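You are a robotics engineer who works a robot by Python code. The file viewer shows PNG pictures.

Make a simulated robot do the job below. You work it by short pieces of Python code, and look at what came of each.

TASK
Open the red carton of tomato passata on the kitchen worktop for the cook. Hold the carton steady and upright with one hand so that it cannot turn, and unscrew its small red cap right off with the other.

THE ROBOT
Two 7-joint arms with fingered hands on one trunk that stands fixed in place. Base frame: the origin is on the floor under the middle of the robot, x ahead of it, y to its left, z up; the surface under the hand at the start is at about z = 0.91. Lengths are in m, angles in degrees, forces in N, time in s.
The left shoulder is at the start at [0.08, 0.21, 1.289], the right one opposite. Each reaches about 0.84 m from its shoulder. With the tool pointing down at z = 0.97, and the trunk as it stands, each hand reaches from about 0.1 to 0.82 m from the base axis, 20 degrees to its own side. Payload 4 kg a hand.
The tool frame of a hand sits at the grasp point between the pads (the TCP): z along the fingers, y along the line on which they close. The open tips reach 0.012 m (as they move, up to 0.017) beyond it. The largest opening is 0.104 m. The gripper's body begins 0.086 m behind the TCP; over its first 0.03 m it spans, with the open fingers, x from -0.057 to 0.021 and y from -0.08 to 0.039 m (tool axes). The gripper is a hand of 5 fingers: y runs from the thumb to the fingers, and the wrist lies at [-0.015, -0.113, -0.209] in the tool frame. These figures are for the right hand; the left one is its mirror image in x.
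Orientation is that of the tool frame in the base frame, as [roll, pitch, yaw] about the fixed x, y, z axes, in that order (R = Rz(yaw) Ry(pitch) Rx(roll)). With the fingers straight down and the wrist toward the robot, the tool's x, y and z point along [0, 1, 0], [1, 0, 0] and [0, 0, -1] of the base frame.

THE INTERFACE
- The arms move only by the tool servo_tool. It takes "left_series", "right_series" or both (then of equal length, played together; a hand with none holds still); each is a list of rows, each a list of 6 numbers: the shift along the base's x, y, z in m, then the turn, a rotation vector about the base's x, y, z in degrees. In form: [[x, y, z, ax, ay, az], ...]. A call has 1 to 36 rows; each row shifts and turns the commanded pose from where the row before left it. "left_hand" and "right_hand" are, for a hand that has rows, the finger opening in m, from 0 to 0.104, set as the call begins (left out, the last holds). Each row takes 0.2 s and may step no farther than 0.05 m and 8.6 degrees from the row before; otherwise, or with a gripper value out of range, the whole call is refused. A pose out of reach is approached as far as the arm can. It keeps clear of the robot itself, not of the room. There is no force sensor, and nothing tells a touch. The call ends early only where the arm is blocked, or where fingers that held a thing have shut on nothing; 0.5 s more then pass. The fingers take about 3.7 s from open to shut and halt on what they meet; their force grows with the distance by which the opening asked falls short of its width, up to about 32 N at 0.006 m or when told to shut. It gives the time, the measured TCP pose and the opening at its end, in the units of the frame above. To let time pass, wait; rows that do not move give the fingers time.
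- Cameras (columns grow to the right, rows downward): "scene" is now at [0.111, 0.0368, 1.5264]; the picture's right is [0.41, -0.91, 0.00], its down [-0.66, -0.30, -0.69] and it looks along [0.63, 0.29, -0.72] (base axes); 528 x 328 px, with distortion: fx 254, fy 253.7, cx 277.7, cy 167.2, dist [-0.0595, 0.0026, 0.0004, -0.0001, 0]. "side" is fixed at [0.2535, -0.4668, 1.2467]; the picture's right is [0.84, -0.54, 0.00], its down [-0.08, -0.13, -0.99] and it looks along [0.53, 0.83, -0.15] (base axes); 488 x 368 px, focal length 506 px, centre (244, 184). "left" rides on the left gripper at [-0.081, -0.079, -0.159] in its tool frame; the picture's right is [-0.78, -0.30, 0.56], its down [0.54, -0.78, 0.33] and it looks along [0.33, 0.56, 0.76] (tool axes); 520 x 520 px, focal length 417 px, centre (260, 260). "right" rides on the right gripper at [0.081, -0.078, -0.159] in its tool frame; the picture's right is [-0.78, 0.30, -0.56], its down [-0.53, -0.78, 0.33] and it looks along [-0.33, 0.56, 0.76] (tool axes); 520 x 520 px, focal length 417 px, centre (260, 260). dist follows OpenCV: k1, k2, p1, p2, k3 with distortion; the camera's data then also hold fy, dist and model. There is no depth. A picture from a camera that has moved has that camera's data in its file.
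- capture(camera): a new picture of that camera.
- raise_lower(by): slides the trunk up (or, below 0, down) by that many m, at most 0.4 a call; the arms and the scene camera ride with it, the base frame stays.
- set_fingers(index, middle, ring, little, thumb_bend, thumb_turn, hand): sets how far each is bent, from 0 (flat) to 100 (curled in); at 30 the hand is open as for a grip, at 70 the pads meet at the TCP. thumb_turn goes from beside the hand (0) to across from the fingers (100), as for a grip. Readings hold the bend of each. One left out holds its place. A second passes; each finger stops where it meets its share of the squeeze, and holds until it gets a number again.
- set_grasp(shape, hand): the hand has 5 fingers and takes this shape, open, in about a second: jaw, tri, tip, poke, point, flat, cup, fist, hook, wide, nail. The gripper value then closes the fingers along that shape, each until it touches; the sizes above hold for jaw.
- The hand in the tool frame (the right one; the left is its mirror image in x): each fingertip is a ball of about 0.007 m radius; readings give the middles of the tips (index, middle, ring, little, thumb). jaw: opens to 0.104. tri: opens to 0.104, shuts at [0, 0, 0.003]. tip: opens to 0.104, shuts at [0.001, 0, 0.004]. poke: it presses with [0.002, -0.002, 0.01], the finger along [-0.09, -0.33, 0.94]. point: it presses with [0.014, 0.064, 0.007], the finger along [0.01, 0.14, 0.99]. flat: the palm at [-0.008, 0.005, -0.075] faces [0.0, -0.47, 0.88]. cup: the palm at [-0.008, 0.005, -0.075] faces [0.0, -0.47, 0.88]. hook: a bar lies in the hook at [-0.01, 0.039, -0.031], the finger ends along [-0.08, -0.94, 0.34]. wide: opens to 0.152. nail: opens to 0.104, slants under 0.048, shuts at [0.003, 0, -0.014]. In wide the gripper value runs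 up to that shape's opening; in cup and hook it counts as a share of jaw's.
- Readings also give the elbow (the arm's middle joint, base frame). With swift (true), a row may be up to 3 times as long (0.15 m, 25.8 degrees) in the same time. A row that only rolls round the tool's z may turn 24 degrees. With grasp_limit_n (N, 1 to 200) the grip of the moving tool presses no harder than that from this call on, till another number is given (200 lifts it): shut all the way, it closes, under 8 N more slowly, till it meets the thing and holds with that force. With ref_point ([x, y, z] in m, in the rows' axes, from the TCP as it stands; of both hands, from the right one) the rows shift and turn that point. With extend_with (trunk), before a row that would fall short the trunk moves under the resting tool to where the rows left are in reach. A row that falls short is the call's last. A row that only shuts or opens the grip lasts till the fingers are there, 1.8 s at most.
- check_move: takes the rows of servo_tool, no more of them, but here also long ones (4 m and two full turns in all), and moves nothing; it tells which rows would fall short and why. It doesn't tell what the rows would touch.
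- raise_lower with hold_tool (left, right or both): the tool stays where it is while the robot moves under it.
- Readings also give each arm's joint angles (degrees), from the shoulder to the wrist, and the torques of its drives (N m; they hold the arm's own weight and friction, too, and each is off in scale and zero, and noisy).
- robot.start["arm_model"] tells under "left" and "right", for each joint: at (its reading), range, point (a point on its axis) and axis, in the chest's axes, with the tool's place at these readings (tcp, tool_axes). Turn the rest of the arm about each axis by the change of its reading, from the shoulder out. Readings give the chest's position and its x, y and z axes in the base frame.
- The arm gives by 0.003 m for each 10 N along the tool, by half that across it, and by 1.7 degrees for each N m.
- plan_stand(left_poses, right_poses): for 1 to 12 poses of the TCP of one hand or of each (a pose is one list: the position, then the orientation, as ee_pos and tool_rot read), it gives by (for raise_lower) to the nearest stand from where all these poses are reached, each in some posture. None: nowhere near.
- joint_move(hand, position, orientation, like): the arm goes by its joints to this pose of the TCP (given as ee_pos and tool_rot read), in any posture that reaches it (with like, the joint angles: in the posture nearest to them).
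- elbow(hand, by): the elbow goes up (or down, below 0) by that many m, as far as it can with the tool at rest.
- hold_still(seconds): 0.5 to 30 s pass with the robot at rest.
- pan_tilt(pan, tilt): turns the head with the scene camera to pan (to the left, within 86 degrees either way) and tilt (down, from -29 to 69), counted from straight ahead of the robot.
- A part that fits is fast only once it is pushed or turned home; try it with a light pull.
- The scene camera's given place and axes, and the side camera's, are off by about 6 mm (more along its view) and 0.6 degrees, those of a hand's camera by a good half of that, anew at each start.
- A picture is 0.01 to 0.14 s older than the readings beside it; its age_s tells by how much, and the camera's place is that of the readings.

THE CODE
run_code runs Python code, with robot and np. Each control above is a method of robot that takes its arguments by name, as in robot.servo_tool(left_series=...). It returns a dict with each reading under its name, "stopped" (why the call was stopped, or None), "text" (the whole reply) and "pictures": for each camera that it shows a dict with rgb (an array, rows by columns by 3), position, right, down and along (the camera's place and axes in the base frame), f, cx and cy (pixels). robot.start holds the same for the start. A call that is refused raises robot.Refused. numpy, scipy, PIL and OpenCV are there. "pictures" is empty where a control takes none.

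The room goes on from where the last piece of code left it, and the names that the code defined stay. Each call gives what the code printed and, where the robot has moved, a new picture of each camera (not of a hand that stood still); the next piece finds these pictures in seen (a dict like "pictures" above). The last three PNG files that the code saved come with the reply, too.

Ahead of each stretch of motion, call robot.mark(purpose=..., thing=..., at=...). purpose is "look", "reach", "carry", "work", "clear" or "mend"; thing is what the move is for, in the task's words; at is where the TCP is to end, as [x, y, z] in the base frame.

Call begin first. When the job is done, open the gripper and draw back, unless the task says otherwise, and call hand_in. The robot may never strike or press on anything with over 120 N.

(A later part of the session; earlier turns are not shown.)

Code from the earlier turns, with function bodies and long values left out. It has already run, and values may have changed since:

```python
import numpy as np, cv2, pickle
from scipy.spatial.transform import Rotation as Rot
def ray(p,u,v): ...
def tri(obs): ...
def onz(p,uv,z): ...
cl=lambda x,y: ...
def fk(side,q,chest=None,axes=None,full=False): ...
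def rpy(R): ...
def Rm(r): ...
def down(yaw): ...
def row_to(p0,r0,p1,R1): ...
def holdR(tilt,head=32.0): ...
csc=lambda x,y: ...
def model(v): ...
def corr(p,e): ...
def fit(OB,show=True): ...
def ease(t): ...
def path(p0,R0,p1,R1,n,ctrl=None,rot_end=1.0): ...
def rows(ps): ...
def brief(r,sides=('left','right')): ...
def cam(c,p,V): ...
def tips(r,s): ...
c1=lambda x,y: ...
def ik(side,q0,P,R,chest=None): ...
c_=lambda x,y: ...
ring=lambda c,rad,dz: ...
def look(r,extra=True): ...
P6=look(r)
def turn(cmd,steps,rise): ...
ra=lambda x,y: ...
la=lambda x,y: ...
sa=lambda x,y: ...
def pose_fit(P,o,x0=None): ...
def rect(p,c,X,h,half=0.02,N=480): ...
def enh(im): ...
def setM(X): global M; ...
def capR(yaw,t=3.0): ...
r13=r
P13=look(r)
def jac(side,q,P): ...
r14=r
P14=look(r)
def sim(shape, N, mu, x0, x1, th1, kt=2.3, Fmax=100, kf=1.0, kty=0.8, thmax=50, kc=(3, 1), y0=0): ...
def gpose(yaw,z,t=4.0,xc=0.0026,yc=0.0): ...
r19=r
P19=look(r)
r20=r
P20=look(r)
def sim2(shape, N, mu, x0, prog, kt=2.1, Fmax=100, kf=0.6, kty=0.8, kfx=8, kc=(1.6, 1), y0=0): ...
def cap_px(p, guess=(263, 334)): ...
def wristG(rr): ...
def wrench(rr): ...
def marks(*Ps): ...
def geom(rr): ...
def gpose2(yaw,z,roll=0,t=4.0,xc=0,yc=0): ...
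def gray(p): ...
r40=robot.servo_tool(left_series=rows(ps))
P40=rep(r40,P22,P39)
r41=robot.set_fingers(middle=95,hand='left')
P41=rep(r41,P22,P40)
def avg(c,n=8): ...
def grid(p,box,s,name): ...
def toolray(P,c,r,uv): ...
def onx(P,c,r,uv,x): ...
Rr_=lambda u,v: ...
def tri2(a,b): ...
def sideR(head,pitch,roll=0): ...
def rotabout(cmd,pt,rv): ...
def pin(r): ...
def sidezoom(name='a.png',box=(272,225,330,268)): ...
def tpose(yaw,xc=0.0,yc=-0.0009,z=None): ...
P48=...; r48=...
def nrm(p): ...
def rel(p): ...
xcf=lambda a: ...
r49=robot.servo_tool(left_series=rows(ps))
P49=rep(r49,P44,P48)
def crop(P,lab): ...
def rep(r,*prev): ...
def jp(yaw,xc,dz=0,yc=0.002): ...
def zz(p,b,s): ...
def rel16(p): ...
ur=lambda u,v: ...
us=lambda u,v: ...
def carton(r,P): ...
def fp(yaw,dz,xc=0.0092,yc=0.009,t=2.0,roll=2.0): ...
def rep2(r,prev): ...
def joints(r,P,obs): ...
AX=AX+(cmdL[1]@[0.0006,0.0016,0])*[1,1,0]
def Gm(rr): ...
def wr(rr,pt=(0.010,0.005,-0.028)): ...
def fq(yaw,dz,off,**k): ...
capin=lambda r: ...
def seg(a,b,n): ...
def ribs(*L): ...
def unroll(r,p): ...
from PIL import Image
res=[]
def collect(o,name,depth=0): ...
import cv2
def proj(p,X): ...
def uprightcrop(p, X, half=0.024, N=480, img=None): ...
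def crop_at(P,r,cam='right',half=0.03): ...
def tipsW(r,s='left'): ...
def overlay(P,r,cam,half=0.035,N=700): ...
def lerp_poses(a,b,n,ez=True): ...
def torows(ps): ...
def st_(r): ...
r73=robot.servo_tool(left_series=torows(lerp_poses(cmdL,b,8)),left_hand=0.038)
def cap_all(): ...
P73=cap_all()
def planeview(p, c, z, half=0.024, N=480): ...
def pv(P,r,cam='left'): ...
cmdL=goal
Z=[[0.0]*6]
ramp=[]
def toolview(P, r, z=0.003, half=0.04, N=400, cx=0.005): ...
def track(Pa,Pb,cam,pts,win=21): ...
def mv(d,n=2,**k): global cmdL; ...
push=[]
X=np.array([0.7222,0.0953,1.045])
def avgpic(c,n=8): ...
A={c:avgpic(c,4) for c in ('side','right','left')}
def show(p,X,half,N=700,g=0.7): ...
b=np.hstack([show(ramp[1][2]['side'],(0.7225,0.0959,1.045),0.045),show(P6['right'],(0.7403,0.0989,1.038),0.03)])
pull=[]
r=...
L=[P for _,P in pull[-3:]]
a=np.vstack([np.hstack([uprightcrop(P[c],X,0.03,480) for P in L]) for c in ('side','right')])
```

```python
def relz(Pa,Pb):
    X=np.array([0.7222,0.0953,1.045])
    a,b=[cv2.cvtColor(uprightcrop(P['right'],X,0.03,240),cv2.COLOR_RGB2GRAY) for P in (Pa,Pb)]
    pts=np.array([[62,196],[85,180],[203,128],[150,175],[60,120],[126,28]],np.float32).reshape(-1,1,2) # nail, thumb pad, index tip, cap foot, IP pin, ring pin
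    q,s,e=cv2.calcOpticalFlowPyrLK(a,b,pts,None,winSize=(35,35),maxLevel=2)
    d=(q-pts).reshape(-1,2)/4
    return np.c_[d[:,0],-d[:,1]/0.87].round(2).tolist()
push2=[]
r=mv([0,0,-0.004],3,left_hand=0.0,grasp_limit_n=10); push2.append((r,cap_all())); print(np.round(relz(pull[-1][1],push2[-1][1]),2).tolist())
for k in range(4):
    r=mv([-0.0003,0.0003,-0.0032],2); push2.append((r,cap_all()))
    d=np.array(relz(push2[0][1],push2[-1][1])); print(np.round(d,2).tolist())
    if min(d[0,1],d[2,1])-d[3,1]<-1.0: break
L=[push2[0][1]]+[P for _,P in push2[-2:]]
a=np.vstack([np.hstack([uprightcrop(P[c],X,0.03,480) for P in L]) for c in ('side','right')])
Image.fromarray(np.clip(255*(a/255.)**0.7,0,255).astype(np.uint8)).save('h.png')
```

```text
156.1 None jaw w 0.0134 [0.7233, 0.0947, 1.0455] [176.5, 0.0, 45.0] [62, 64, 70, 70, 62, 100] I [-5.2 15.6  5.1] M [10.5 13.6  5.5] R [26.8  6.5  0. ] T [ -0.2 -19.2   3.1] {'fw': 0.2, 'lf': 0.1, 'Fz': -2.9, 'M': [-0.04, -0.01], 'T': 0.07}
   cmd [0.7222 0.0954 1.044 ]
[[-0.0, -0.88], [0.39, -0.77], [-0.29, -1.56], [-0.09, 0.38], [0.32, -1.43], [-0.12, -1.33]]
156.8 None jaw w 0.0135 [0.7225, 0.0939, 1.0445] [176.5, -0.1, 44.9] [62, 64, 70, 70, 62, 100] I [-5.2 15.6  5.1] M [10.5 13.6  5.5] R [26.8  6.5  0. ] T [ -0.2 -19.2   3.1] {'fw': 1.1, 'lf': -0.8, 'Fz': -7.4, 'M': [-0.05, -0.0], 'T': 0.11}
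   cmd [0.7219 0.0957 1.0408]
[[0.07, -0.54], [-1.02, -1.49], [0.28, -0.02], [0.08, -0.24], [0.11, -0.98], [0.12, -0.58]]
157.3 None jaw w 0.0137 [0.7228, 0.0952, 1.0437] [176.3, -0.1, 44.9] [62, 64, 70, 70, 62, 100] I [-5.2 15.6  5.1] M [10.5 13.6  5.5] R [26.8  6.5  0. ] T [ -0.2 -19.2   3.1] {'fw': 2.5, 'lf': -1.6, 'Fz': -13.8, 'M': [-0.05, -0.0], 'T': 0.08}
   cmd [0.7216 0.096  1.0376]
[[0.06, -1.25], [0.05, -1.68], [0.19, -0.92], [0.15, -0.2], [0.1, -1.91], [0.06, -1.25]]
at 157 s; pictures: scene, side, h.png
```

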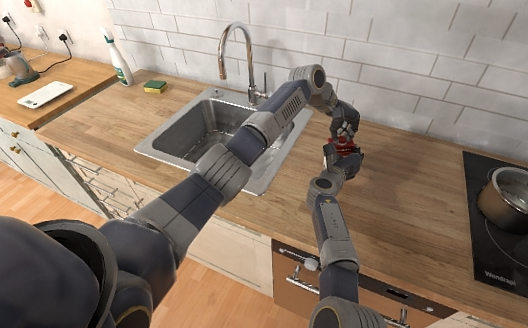

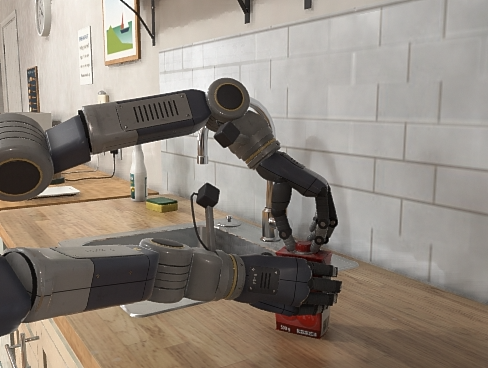

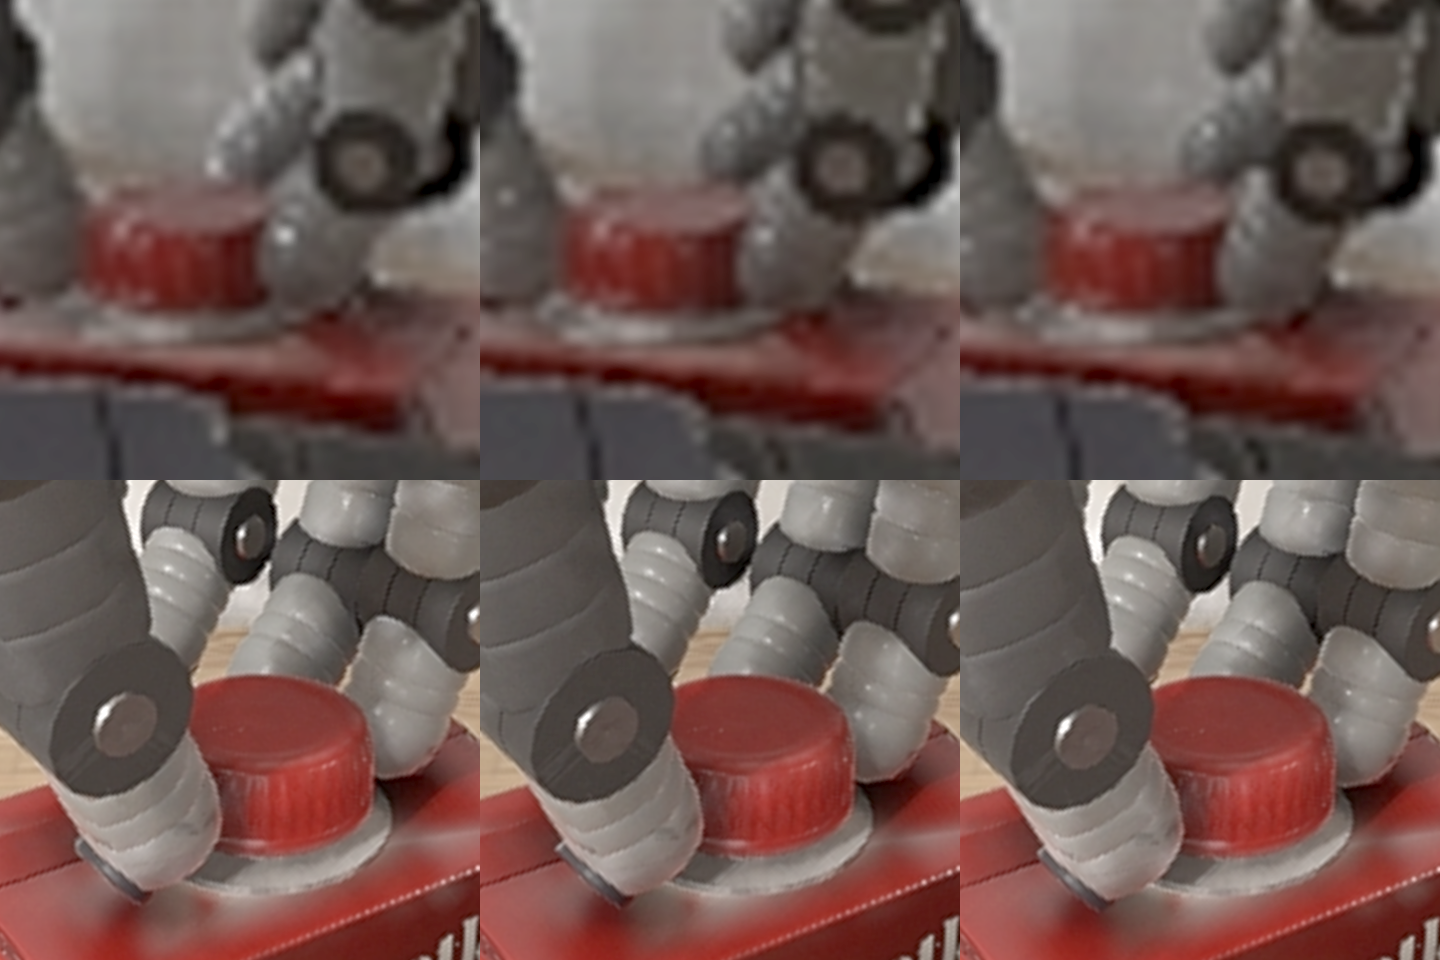

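```python
for t,n,o in res:
    if 15<t<53:
        w=wr(o,(0,0,0.003))
        print(f"{t:6.1f} {n:4s} {o['left_shape']:7s} yaw={o['left_tool_rot'][2]-90:6.1f}",o['left_ee_pos'],o['left_tool_rot'], {k:(np.round(v,2).tolist()) for k,v in w.items()})
L=[(P13,r13),(P14,r14),(P19,r19),(P20,r20)]
L2=[(P48,r48),(P49,r49),(P40,r40),(P41,r41)]
def row(L,c): return np.hstack([np.clip(255*(uprightcrop(P[c],np.r_[r_['left_ee_pos'][:2],1.045],0.04,400)/255.)**0.7,0,255).astype(np.uint8) for P,r_ in L])
Image.fromarray(np.vstack([np.hstack([toolview(*x) for x in L]),row(L,'right'),row(L,'side')])).save('h.png')
Image.fromarray(np.vstack([np.hstack([toolview(*x) for x in L2]),row(L2,'right'),row(L2,'side')])).save('h2.png')
```

```text
15.5 r5   tri     yaw= -44.0 [0.7416, 0.0992, 1.0448] [-179.8, 0.1, 46.0] {'fw': -0.0, 'lf': 0.2, 'Fz': 0.5, 'M': [-0.01, -0.0], 'T': 0.05}
  17.2 r6   tri     yaw= -44.0 [0.7403, 0.0989, 1.0438] [-179.8, 0.1, 46.0] {'fw': -0.1, 'lf': -0.3, 'Fz': 3.2, 'M': [-0.09, 0.01], 'T': -0.12}
  20.3 r7   tri     yaw=  46.2 [0.7404, 0.0995, 1.0477] [179.7, 0.2, 136.2] {'fw': -2.2, 'lf': -0.6, 'Fz': -1.3, 'M': [-0.14, 0.04], 'T': -0.02}
  21.6 r8   tri     yaw=  34.1 [0.7395, 0.0979, 1.0747] [-179.9, -0.1, 124.1] {'fw': -0.0, 'lf': 0.3, 'Fz': -0.5, 'M': [-0.04, 0.01], 'T': -0.05}
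  24.6 r9   tri     yaw=  20.0 [0.7124, 0.0913, 1.0953] [-179.9, 0.0, 110.0] {'fw': 0.0, 'lf': -0.5, 'Fz': 0.0, 'M': [0.01, 0.03], 'T': -0.03}
  27.7 r10  tri     yaw=  20.0 [0.712, 0.0909, 1.0957] [180.0, 0.0, 110.0] {'fw': 0.0, 'lf': -0.1, 'Fz': 0.0, 'M': [0.03, 0.0], 'T': -0.02}
  29.9 r11  tri     yaw=  20.0 [0.7129, 0.0908, 1.0969] [180.0, 0.0, 110.0] {'fw': 0.2, 'lf': -0.5, 'Fz': -0.1, 'M': [0.04, 0.02], 'T': -0.05}
  32.2 r12  tri     yaw=  10.2 [0.7121, 0.0885, 1.0466] [177.4, -0.1, 100.2] {'fw': 0.2, 'lf': -0.2, 'Fz': -0.5, 'M': [0.03, -0.01], 'T': 0.05}
  35.3 r13  tri     yaw=  29.5 [0.7097, 0.0889, 1.0443] [177.2, 0.4, 119.5] {'fw': -0.1, 'lf': 0.1, 'Fz': 2.0, 'M': [0.03, -0.01], 'T': 0.19}
  36.6 r14  fingers yaw=  30.0 [0.7107, 0.0891, 1.0439] [176.9, 0.0, 120.0] {'fw': -5.7, 'lf': 3.6, 'Fz': 2.0, 'M': [-0.1, 0.04], 'T': -0.1}
  38.8 r15  fingers yaw=  29.9 [0.7122, 0.0906, 1.0713] [177.1, -0.1, 119.9] {'fw': 0.1, 'lf': -0.1, 'Fz': 0.0, 'M': [0.03, -0.0], 'T': -0.04}
  39.7 r16  jaw     yaw=  29.9 [0.7122, 0.0906, 1.0712] [177.1, -0.1, 119.9] {'fw': 0.3, 'lf': -0.1, 'Fz': 0.7, 'M': [0.06, 0.0], 'T': -0.03}
  42.8 r17  jaw     yaw=   8.3 [0.7093, 0.088, 1.0434] [176.0, -0.1, 98.3] {'fw': 0.1, 'lf': 0.2, 'Fz': -0.3, 'M': [0.01, -0.01], 'T': -0.02}
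  44.5 r18  jaw     yaw=   8.2 [0.7083, 0.0823, 1.044] [176.0, -0.1, 98.2] {'fw': 1.7, 'lf': 1.6, 'Fz': 1.8, 'M': [0.13, -0.03], 'T': 0.03}
  46.4 r19  jaw     yaw=  35.2 [0.7105, 0.084, 1.0425] [176.0, 0.3, 125.2] {'fw': 1.8, 'lf': 3.9, 'Fz': 1.6, 'M': [0.2, -0.03], 'T': 0.33}
  47.7 r20  jaw     yaw=  48.9 [0.7133, 0.0879, 1.0449] [175.7, 0.1, 138.9] {'fw': -6.9, 'lf': 1.4, 'Fz': -4.4, 'M': [-0.13, 0.05], 'T': 0.01}
  49.9 r21  jaw     yaw=  40.2 [0.7146, 0.0903, 1.0604] [176.2, -0.1, 130.2] {'fw': -0.0, 'lf': 0.3, 'Fz': 0.6, 'M': [-0.02, 0.0], 'T': -0.0}
  52.3 r22  jaw     yaw= -12.0 [0.7091, 0.0901, 1.044] [176.0, 0.2, 78.0] {'fw': 0.4, 'lf': -0.5, 'Fz': -0.5, 'M': [0.03, -0.01], 'T': 0.02}
at 157 s; pictures: h.png, h2.png
```

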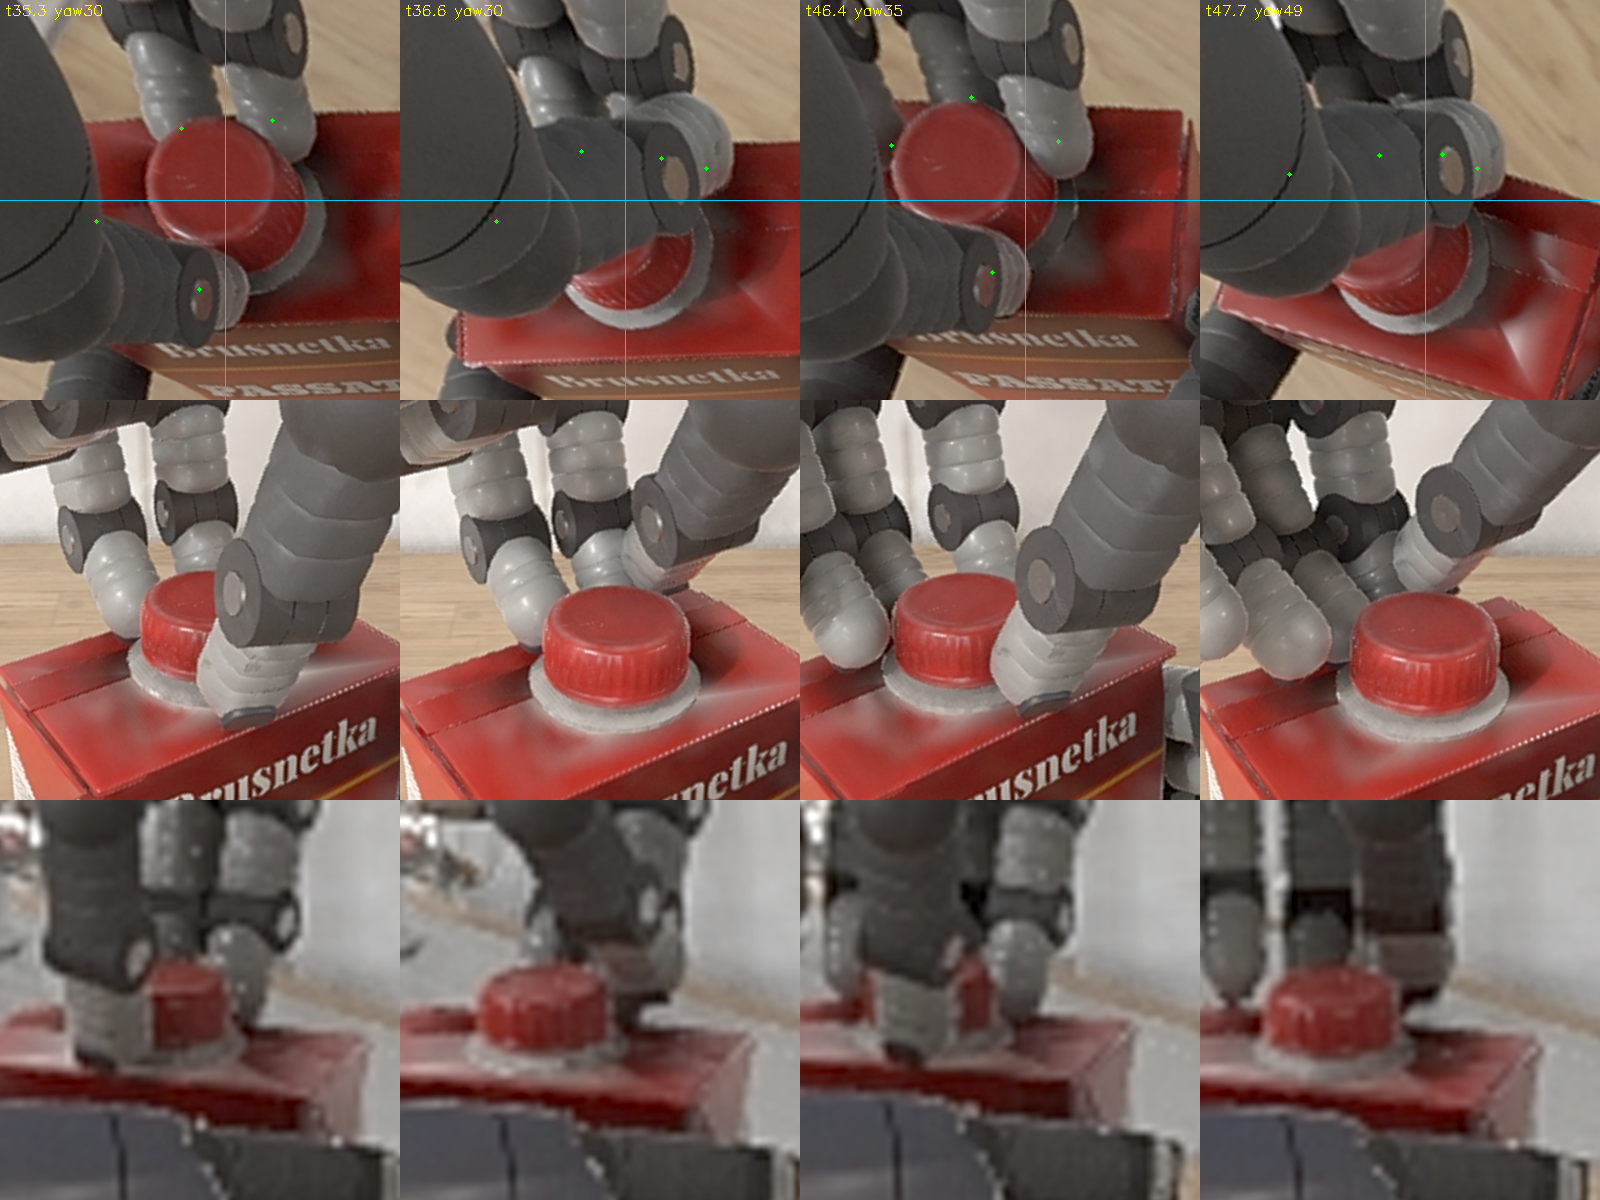

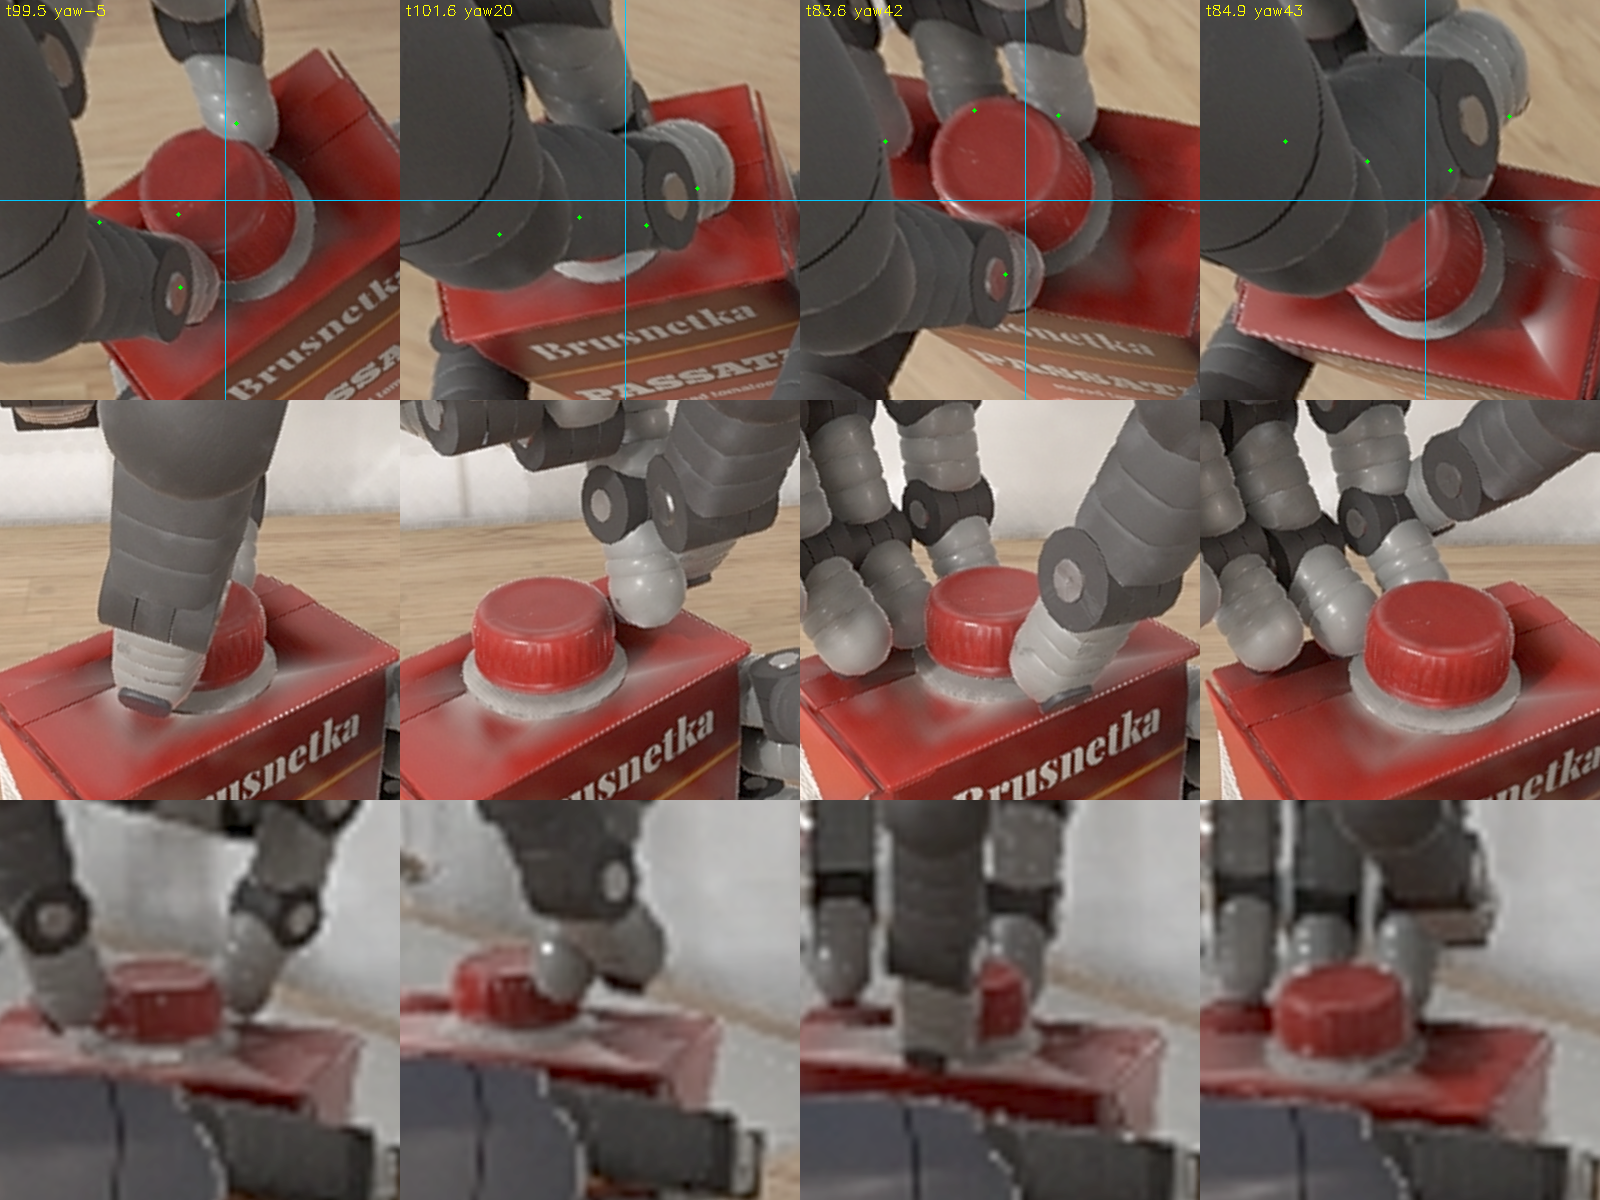

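```python
r=mv([0.0006,-0.0006,0.0074],2)
r=mv([0,0,0.002],2,left_hand=0.031)
r=robot.servo_tool(left_series=Z*1,left_hand=0.0,grasp_limit_n=5); st_(r)
push3=[(r,cap_all())]
for k,dz in enumerate((-0.005,-0.0035,-0.0035)):
    r=mv([-0.0003,0.0003,dz],2); push3.append((r,cap_all()))
    d=np.array(relz(push3[0][1],push3[-1][1])); print(np.round(d,2).tolist())
    if r['left_ee_pos'][2]<1.0440: break
L=[push3[0][1]]+[P for _,P in push3[-2:]]
a=np.vstack([np.hstack([uprightcrop(P[c],X,0.03,480) for P in L]) for c in ('side','right')])
Image.fromarray(np.clip(255*(a/255.)**0.7,0,255).astype(np.uint8)).save('h.png')
```

```text
157.9 None jaw w 0.0136 [0.7228, 0.095, 1.0454] [176.7, 0.1, 44.9] [63, 64, 70, 70, 62, 100] I [-5.9 15.2  5. ] M [10.5 13.6  5.5] R [26.8  6.5  0. ] T [ -0.2 -19.2   3.1] {'fw': 0.4, 'lf': 0.5, 'Fz': -0.7, 'M': [0.05, 0.01], 'T': 0.08}
   cmd [0.7222 0.0954 1.045 ]
159.4 None jaw w 0.0297 [0.7223, 0.095, 1.047] [176.6, 0.0, 45.0] [58, 58, 58, 59, 59, 100] I [-6.1 23.4  4.1] M [11.9 21.5  3.9] R [27.  23.1 -0.2] T [  0.3 -23.7   2.9] {'fw': -0.1, 'lf': 0.4, 'Fz': 0.5, 'M': [-0.05, -0.01], 'T': -0.0}
   cmd [0.7222 0.0954 1.047 ]
161.5 None jaw w 0.0183 [0.7228, 0.095, 1.0467] [176.6, 0.1, 45.0] [61, 63, 67, 67, 63, 100] I [-5.7 18.2  3.9] M [10.6 16.1  4.9] R [27.  10.2 -0.1] T [ -0.3 -19.1   2.9] {'fw': -0.5, 'lf': -1.6, 'Fz': 2.0, 'M': [-0.05, 0.01], 'T': -0.08}
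162.2 None jaw w 0.0183 [0.7229, 0.0946, 1.0457] [176.4, 0.0, 44.9] [62, 63, 67, 67, 63, 100] I [-5.7 18.2  3.9] M [10.4 15.2  2.4] R [27.  10.2 -0.1] T [ -0.3 -19.1   2.9] {'fw': 1.0, 'lf': -2.2, 'Fz': -4.8, 'M': [-0.12, 0.01], 'T': -0.1}
   cmd [0.7219 0.0957 1.042 ]
[[0.37, -1.77], [0.74, -1.87], [0.35, -1.44], [0.24, -0.31], [0.56, -2.5], [0.68, -1.69]]
162.8 None jaw w 0.0186 [0.7234, 0.0946, 1.0442] [176.4, 0.0, 44.9] [62, 64, 67, 67, 63, 100] I [-5.7 18.2  3.9] M [10.4 15.2  2.4] R [27.  10.2 -0.1] T [ -0.3 -19.1   2.9] {'fw': 2.9, 'lf': -3.4, 'Fz': -9.5, 'M': [-0.07, 0.01], 'T': -0.08}
   cmd [0.7216 0.096  1.0385]
[[-0.91, -3.29], [0.64, -2.43], [-1.16, -2.14], [-1.32, -0.65], [-0.97, -4.32], [-1.2, -2.96]]
163.6 None jaw w 0.0189 [0.7235, 0.0944, 1.044] [176.4, -0.1, 44.9] [62, 64, 67, 67, 63, 100] I [-5.7 18.2  3.9] M [10.4 15.2  2.4] R [27.  10.2 -0.1] T [ -0.3 -19.1   2.9] {'fw': 4.0, 'lf': -4.8, 'Fz': -14.4, 'M': [-0.08, 0.02], 'T': -0.06}
   cmd [0.7213 0.0963 1.035 ]
[[-0.57, -3.42], [1.81, -1.96], [-0.84, -2.37], [-1.01, -0.5], [-0.61, -4.51], [-0.93, -3.11]]
at 164 s; pictures: scene, left, side, h.png
```

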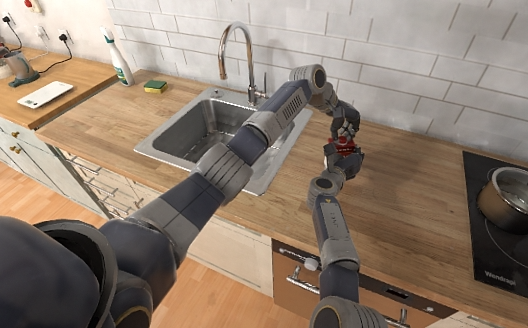

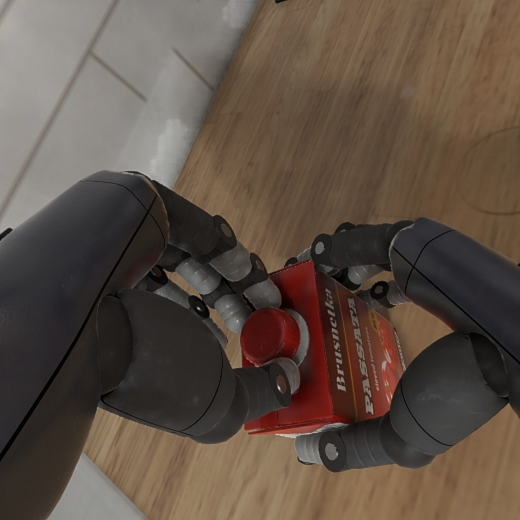

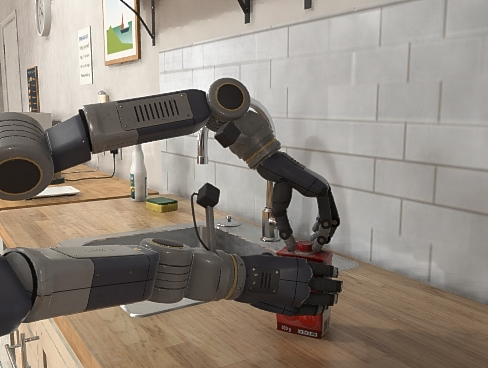

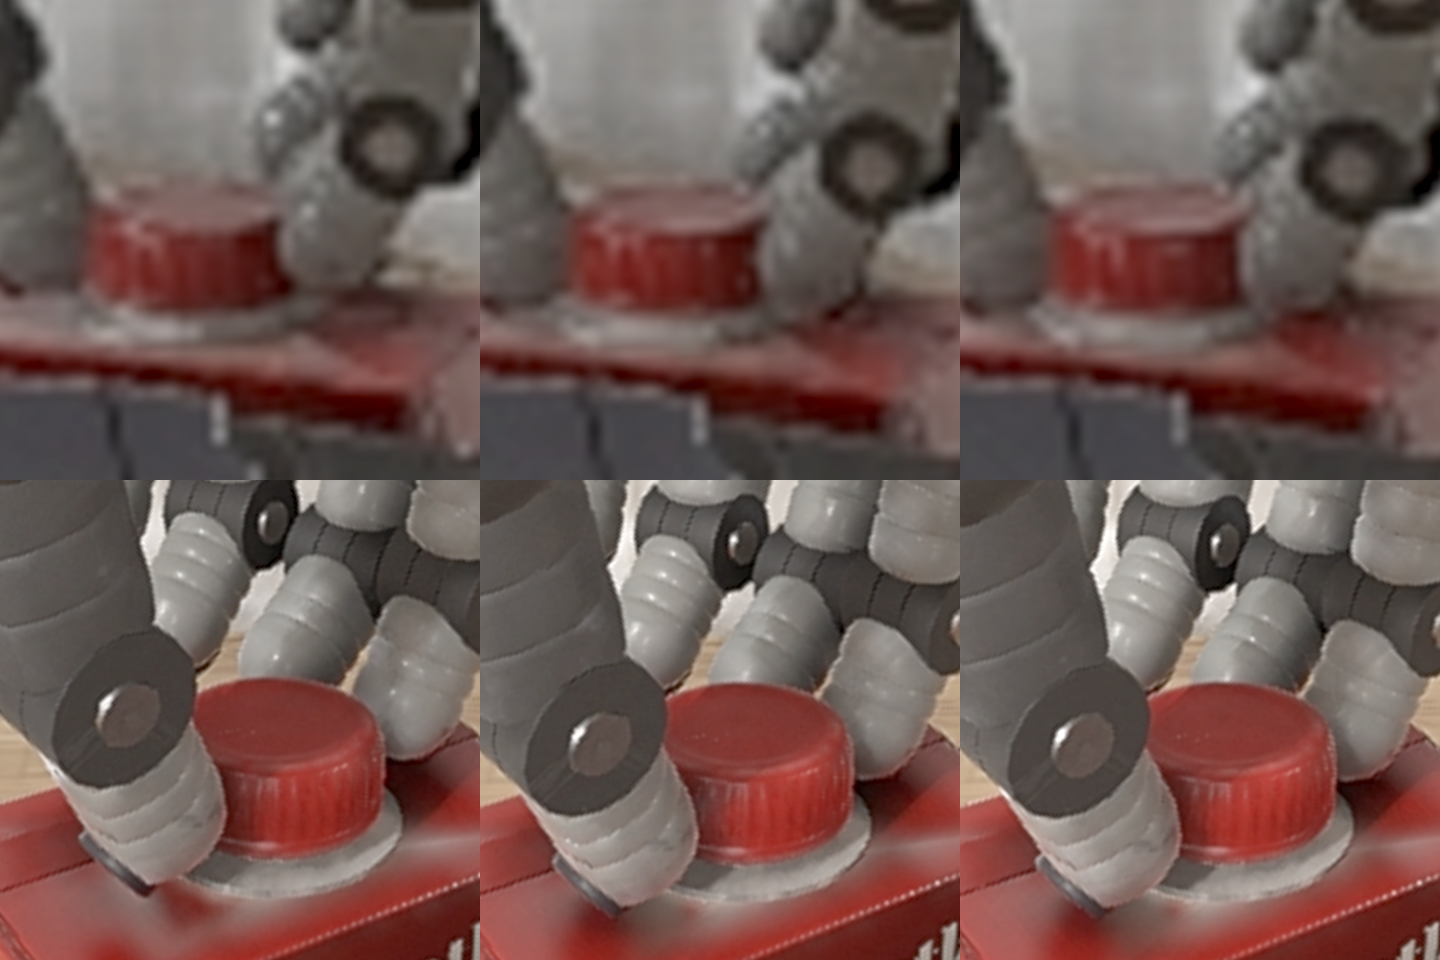

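```python
g0=gpose2(-45,1.0457,t=3.0,xc=-0.0008,yc=0.0004)
r=robot.servo_tool(left_series=torows(lerp_poses(cmdL,g0,4)),left_hand=0.031); cmdL=g0; st_(r)
r=robot.servo_tool(left_series=Z*2,left_hand=0.0,grasp_limit_n=200); st_(r); print(geom(r))
S1=[(r,cap_all())]
robot.mark(purpose='work',thing='red cap',at=[0.7225,0.0959,1.046])
def twist(deg,n,shift=(0,0,0),**k):
    global cmdL
    ps=[cmdL]; p0,R0=cmdL
    for i in range(1,n+1):
        s=i/n; Q=Rot.from_euler('z',deg*s,degrees=True).as_matrix()
        ax=np.r_[AX[:2],p0[2]]
        ps.append((ax+Q@(p0-ax)+np.array(shift)*s,Q@R0))
    r=robot.servo_tool(left_series=torows(ps),**k); cmdL=ps[-1]; st_(r)
    print('   ',{k_:float(v) for k_,v in geom(r).items()},'cmd',cmdL[0].round(4),'R',r['right_ee_pos'],r['right_tool_rot'],r['right_joint torques'][4:])
    return r
def sheet(L,name='h.png'):
    def row(c): return np.hstack([np.clip(255*(uprightcrop(P[c],np.r_[AX[:2],1.043],0.035,400)/255.)**0.7,0,255).astype(np.uint8) for r_,P in L])
    Image.fromarray(np.vstack([np.hstack([toolview(P,r_) for r_,P in L]),row('right'),row('side')])).save(name)
r=twist(32,5); S1.append((r,cap_all()))
sheet(S1)
```

```text
164.9 None jaw w 0.0299 [0.7249, 0.0969, 1.0459] [176.9, 0.2, 45.0] [57, 59, 58, 58, 58, 100] I [-6.5 23.6  4.1] M [10.7 22.2  2.6] R [26.3 22.8 -0.3] T [  0.2 -24.    3. ] {'fw': 0.2, 'lf': -0.4, 'Fz': 0.9, 'M': [-0.09, 0.02], 'T': -0.16}
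166.3 None jaw w 0.014 [0.7231, 0.096, 1.0461] [176.8, 0.2, 45.0] [61, 65, 69, 69, 63, 100] I [-8.3 18.6  5.2] M [11.2 13.9  3.6] R [27.2 10.3 -0.7] T [ -0.5 -16.9   3.5] {'fw': -0.4, 'lf': -1.3, 'Fz': 3.2, 'M': [-0.03, -0.0], 'T': -0.09}
{'xc': np.float64(-2.1), 'yc': np.float64(1.5), 'R': np.float64(18.2), 'phiB': 20, 'phiT': 5}
167.7 None jaw w 0.0117 [0.7232, 0.0948, 1.0448] [176.7, 0.1, 76.9] [62, 66, 69, 69, 63, 100] I [-8.6 17.4  3.9] M [11.1 12.6  3.7] R [27.2 10.3 -0.7] T [  7.3 -14.3   1. ] {'fw': -1.7, 'lf': -0.5, 'Fz': 6.7, 'M': [-0.08, 0.02], 'T': 0.1}
    {'xc': -2.2, 'yc': 1.0, 'R': 17.7, 'phiB': 21.0, 'phiT': 32.0} cmd [0.7221 0.0968 1.0457] R [0.729, 0.0955, 0.9989] [179.5, -72.4, 31.6] [-0.06, 0.56, -0.2]
at 168 s; pictures: scene, left, side, h.png
```

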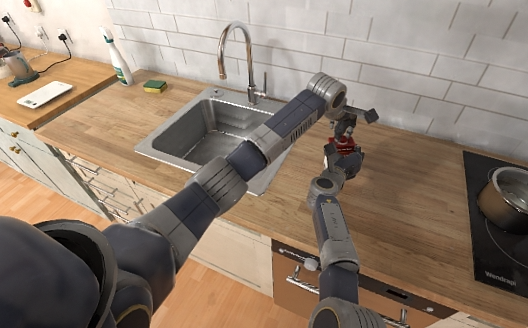

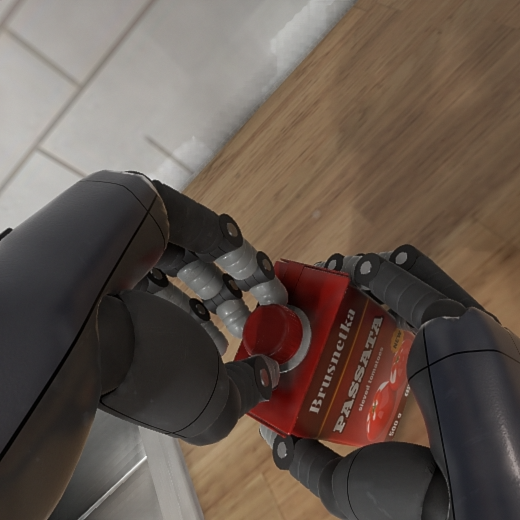

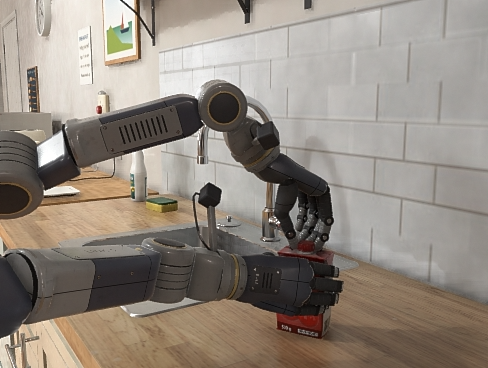

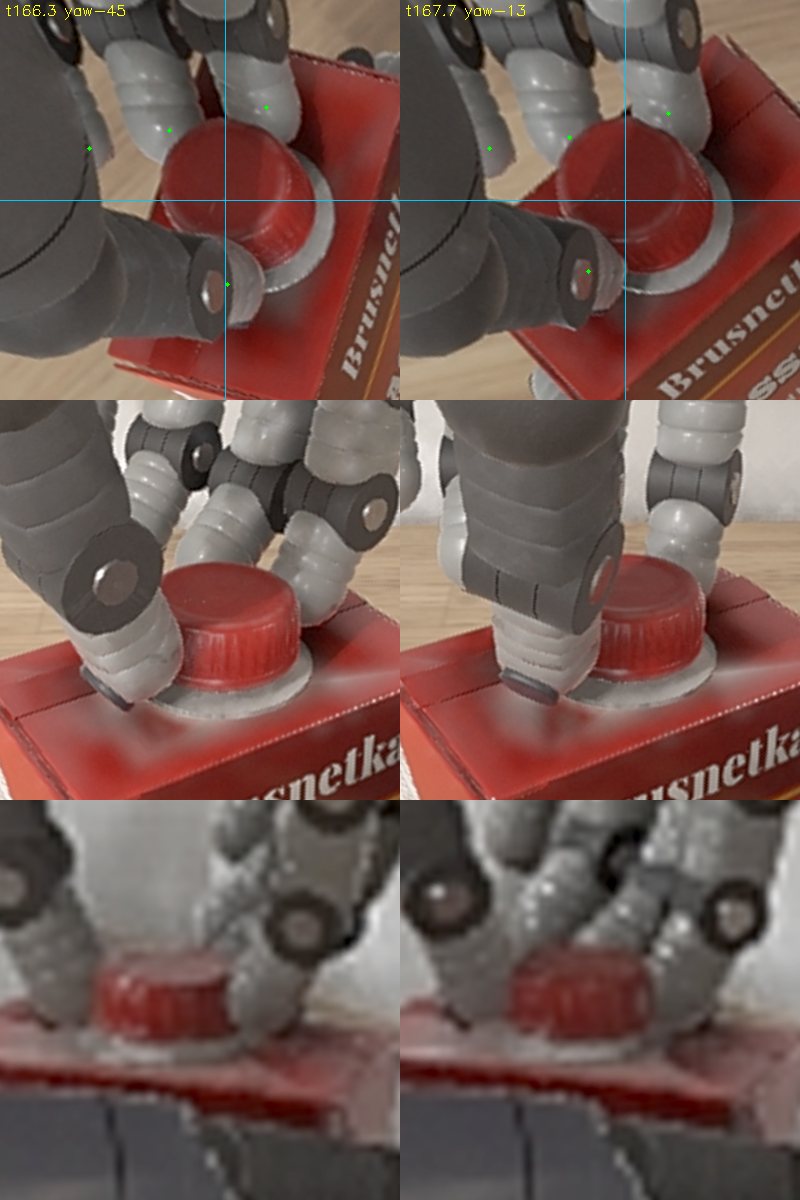

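```python
def markview(P,r,cam='left',img=None):
    p=P[cam]
    im=planeview(p,r['left_ee_pos'],1.0455,0.022,400)
    g=im[...,1].astype(np.float32)+im[...,2]; e=cv2.GaussianBlur(g,(0,0),1.5)-cv2.GaussianBlur(g,(0,0),7)
    e=np.clip(128+e*12,0,255).astype(np.uint8)
    return np.vstack([im,np.dstack([e]*3)])
def mk(L,name='m.png'): Image.fromarray(np.hstack([markview(P,r_) for r_,P in L])).save(name)
mk([(r73,P73)]+S1)
```

```text
at 168 s; pictures: m.png
```

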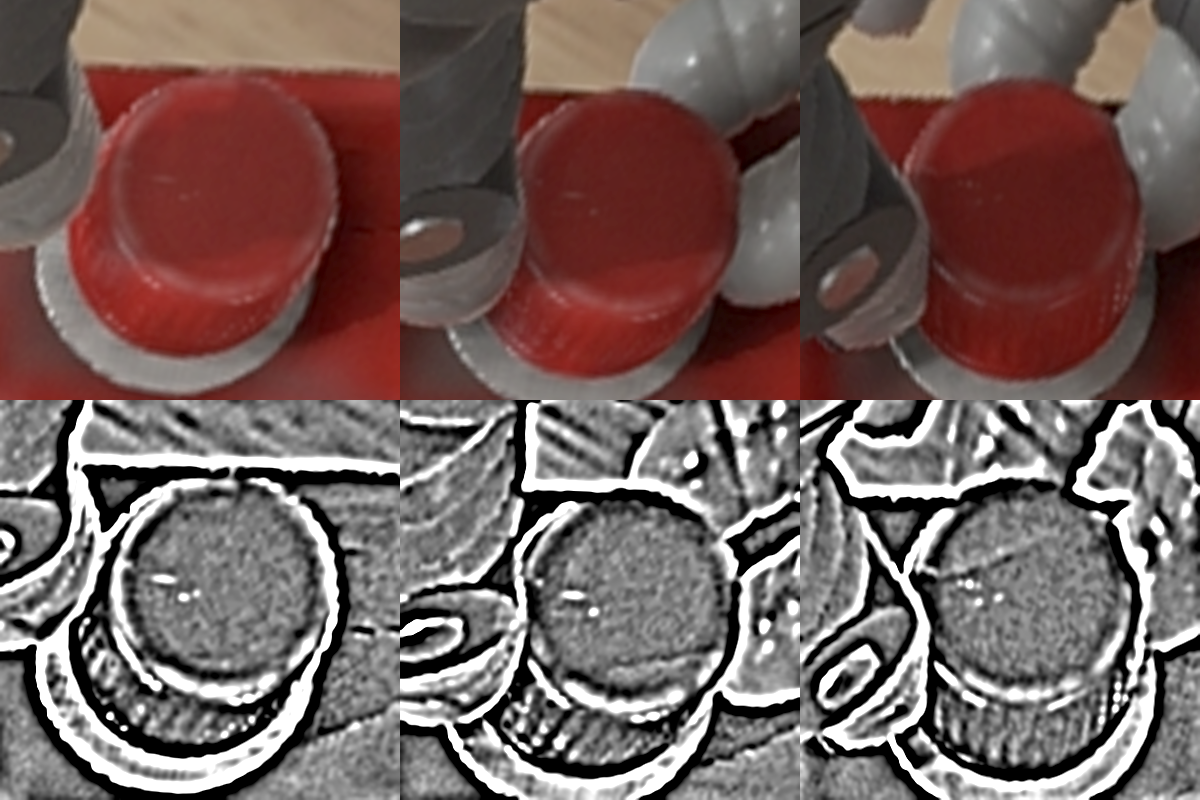

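```python
def xt(yaw): return np.array([-np.sin(np.radians(yaw)),np.cos(np.radians(yaw)),0])
def yt(yaw): return np.array([np.cos(np.radians(yaw)),np.sin(np.radians(yaw)),0])
r=twist(24,4,shift=-0.002*xt(0)+np.array([0,0,-0.001])); S1.append((r,cap_all()))
sheet(S1); mk(S1)
```

```text
169.0 None jaw w 0.0048 [0.7226, 0.1009, 1.0462] [176.6, -0.1, 101.7] [70, 73, 70, 71, 70, 100] I [-9.   8.5  3.3] M [10.9 -0.8 -1.6] R [27.2  5.1 -0.2] T [-2.6  5.4 -4.3] {'fw': -5.2, 'lf': -9.0, 'Fz': -0.7, 'M': [-0.51, 0.08], 'T': -0.17}
    {'xc': -52641.9, 'yc': -113855.9, 'R': 125440.3, 'phiB': -25.0, 'phiT': 155.0} cmd [0.7218 0.0945 1.0447] R [0.7291, 0.0882, 0.9986] [-177.4, -72.6, 27.6] [-0.63, 2.75, -0.66]
at 169 s; pictures: scene, right, left, side, h.png, m.png
```

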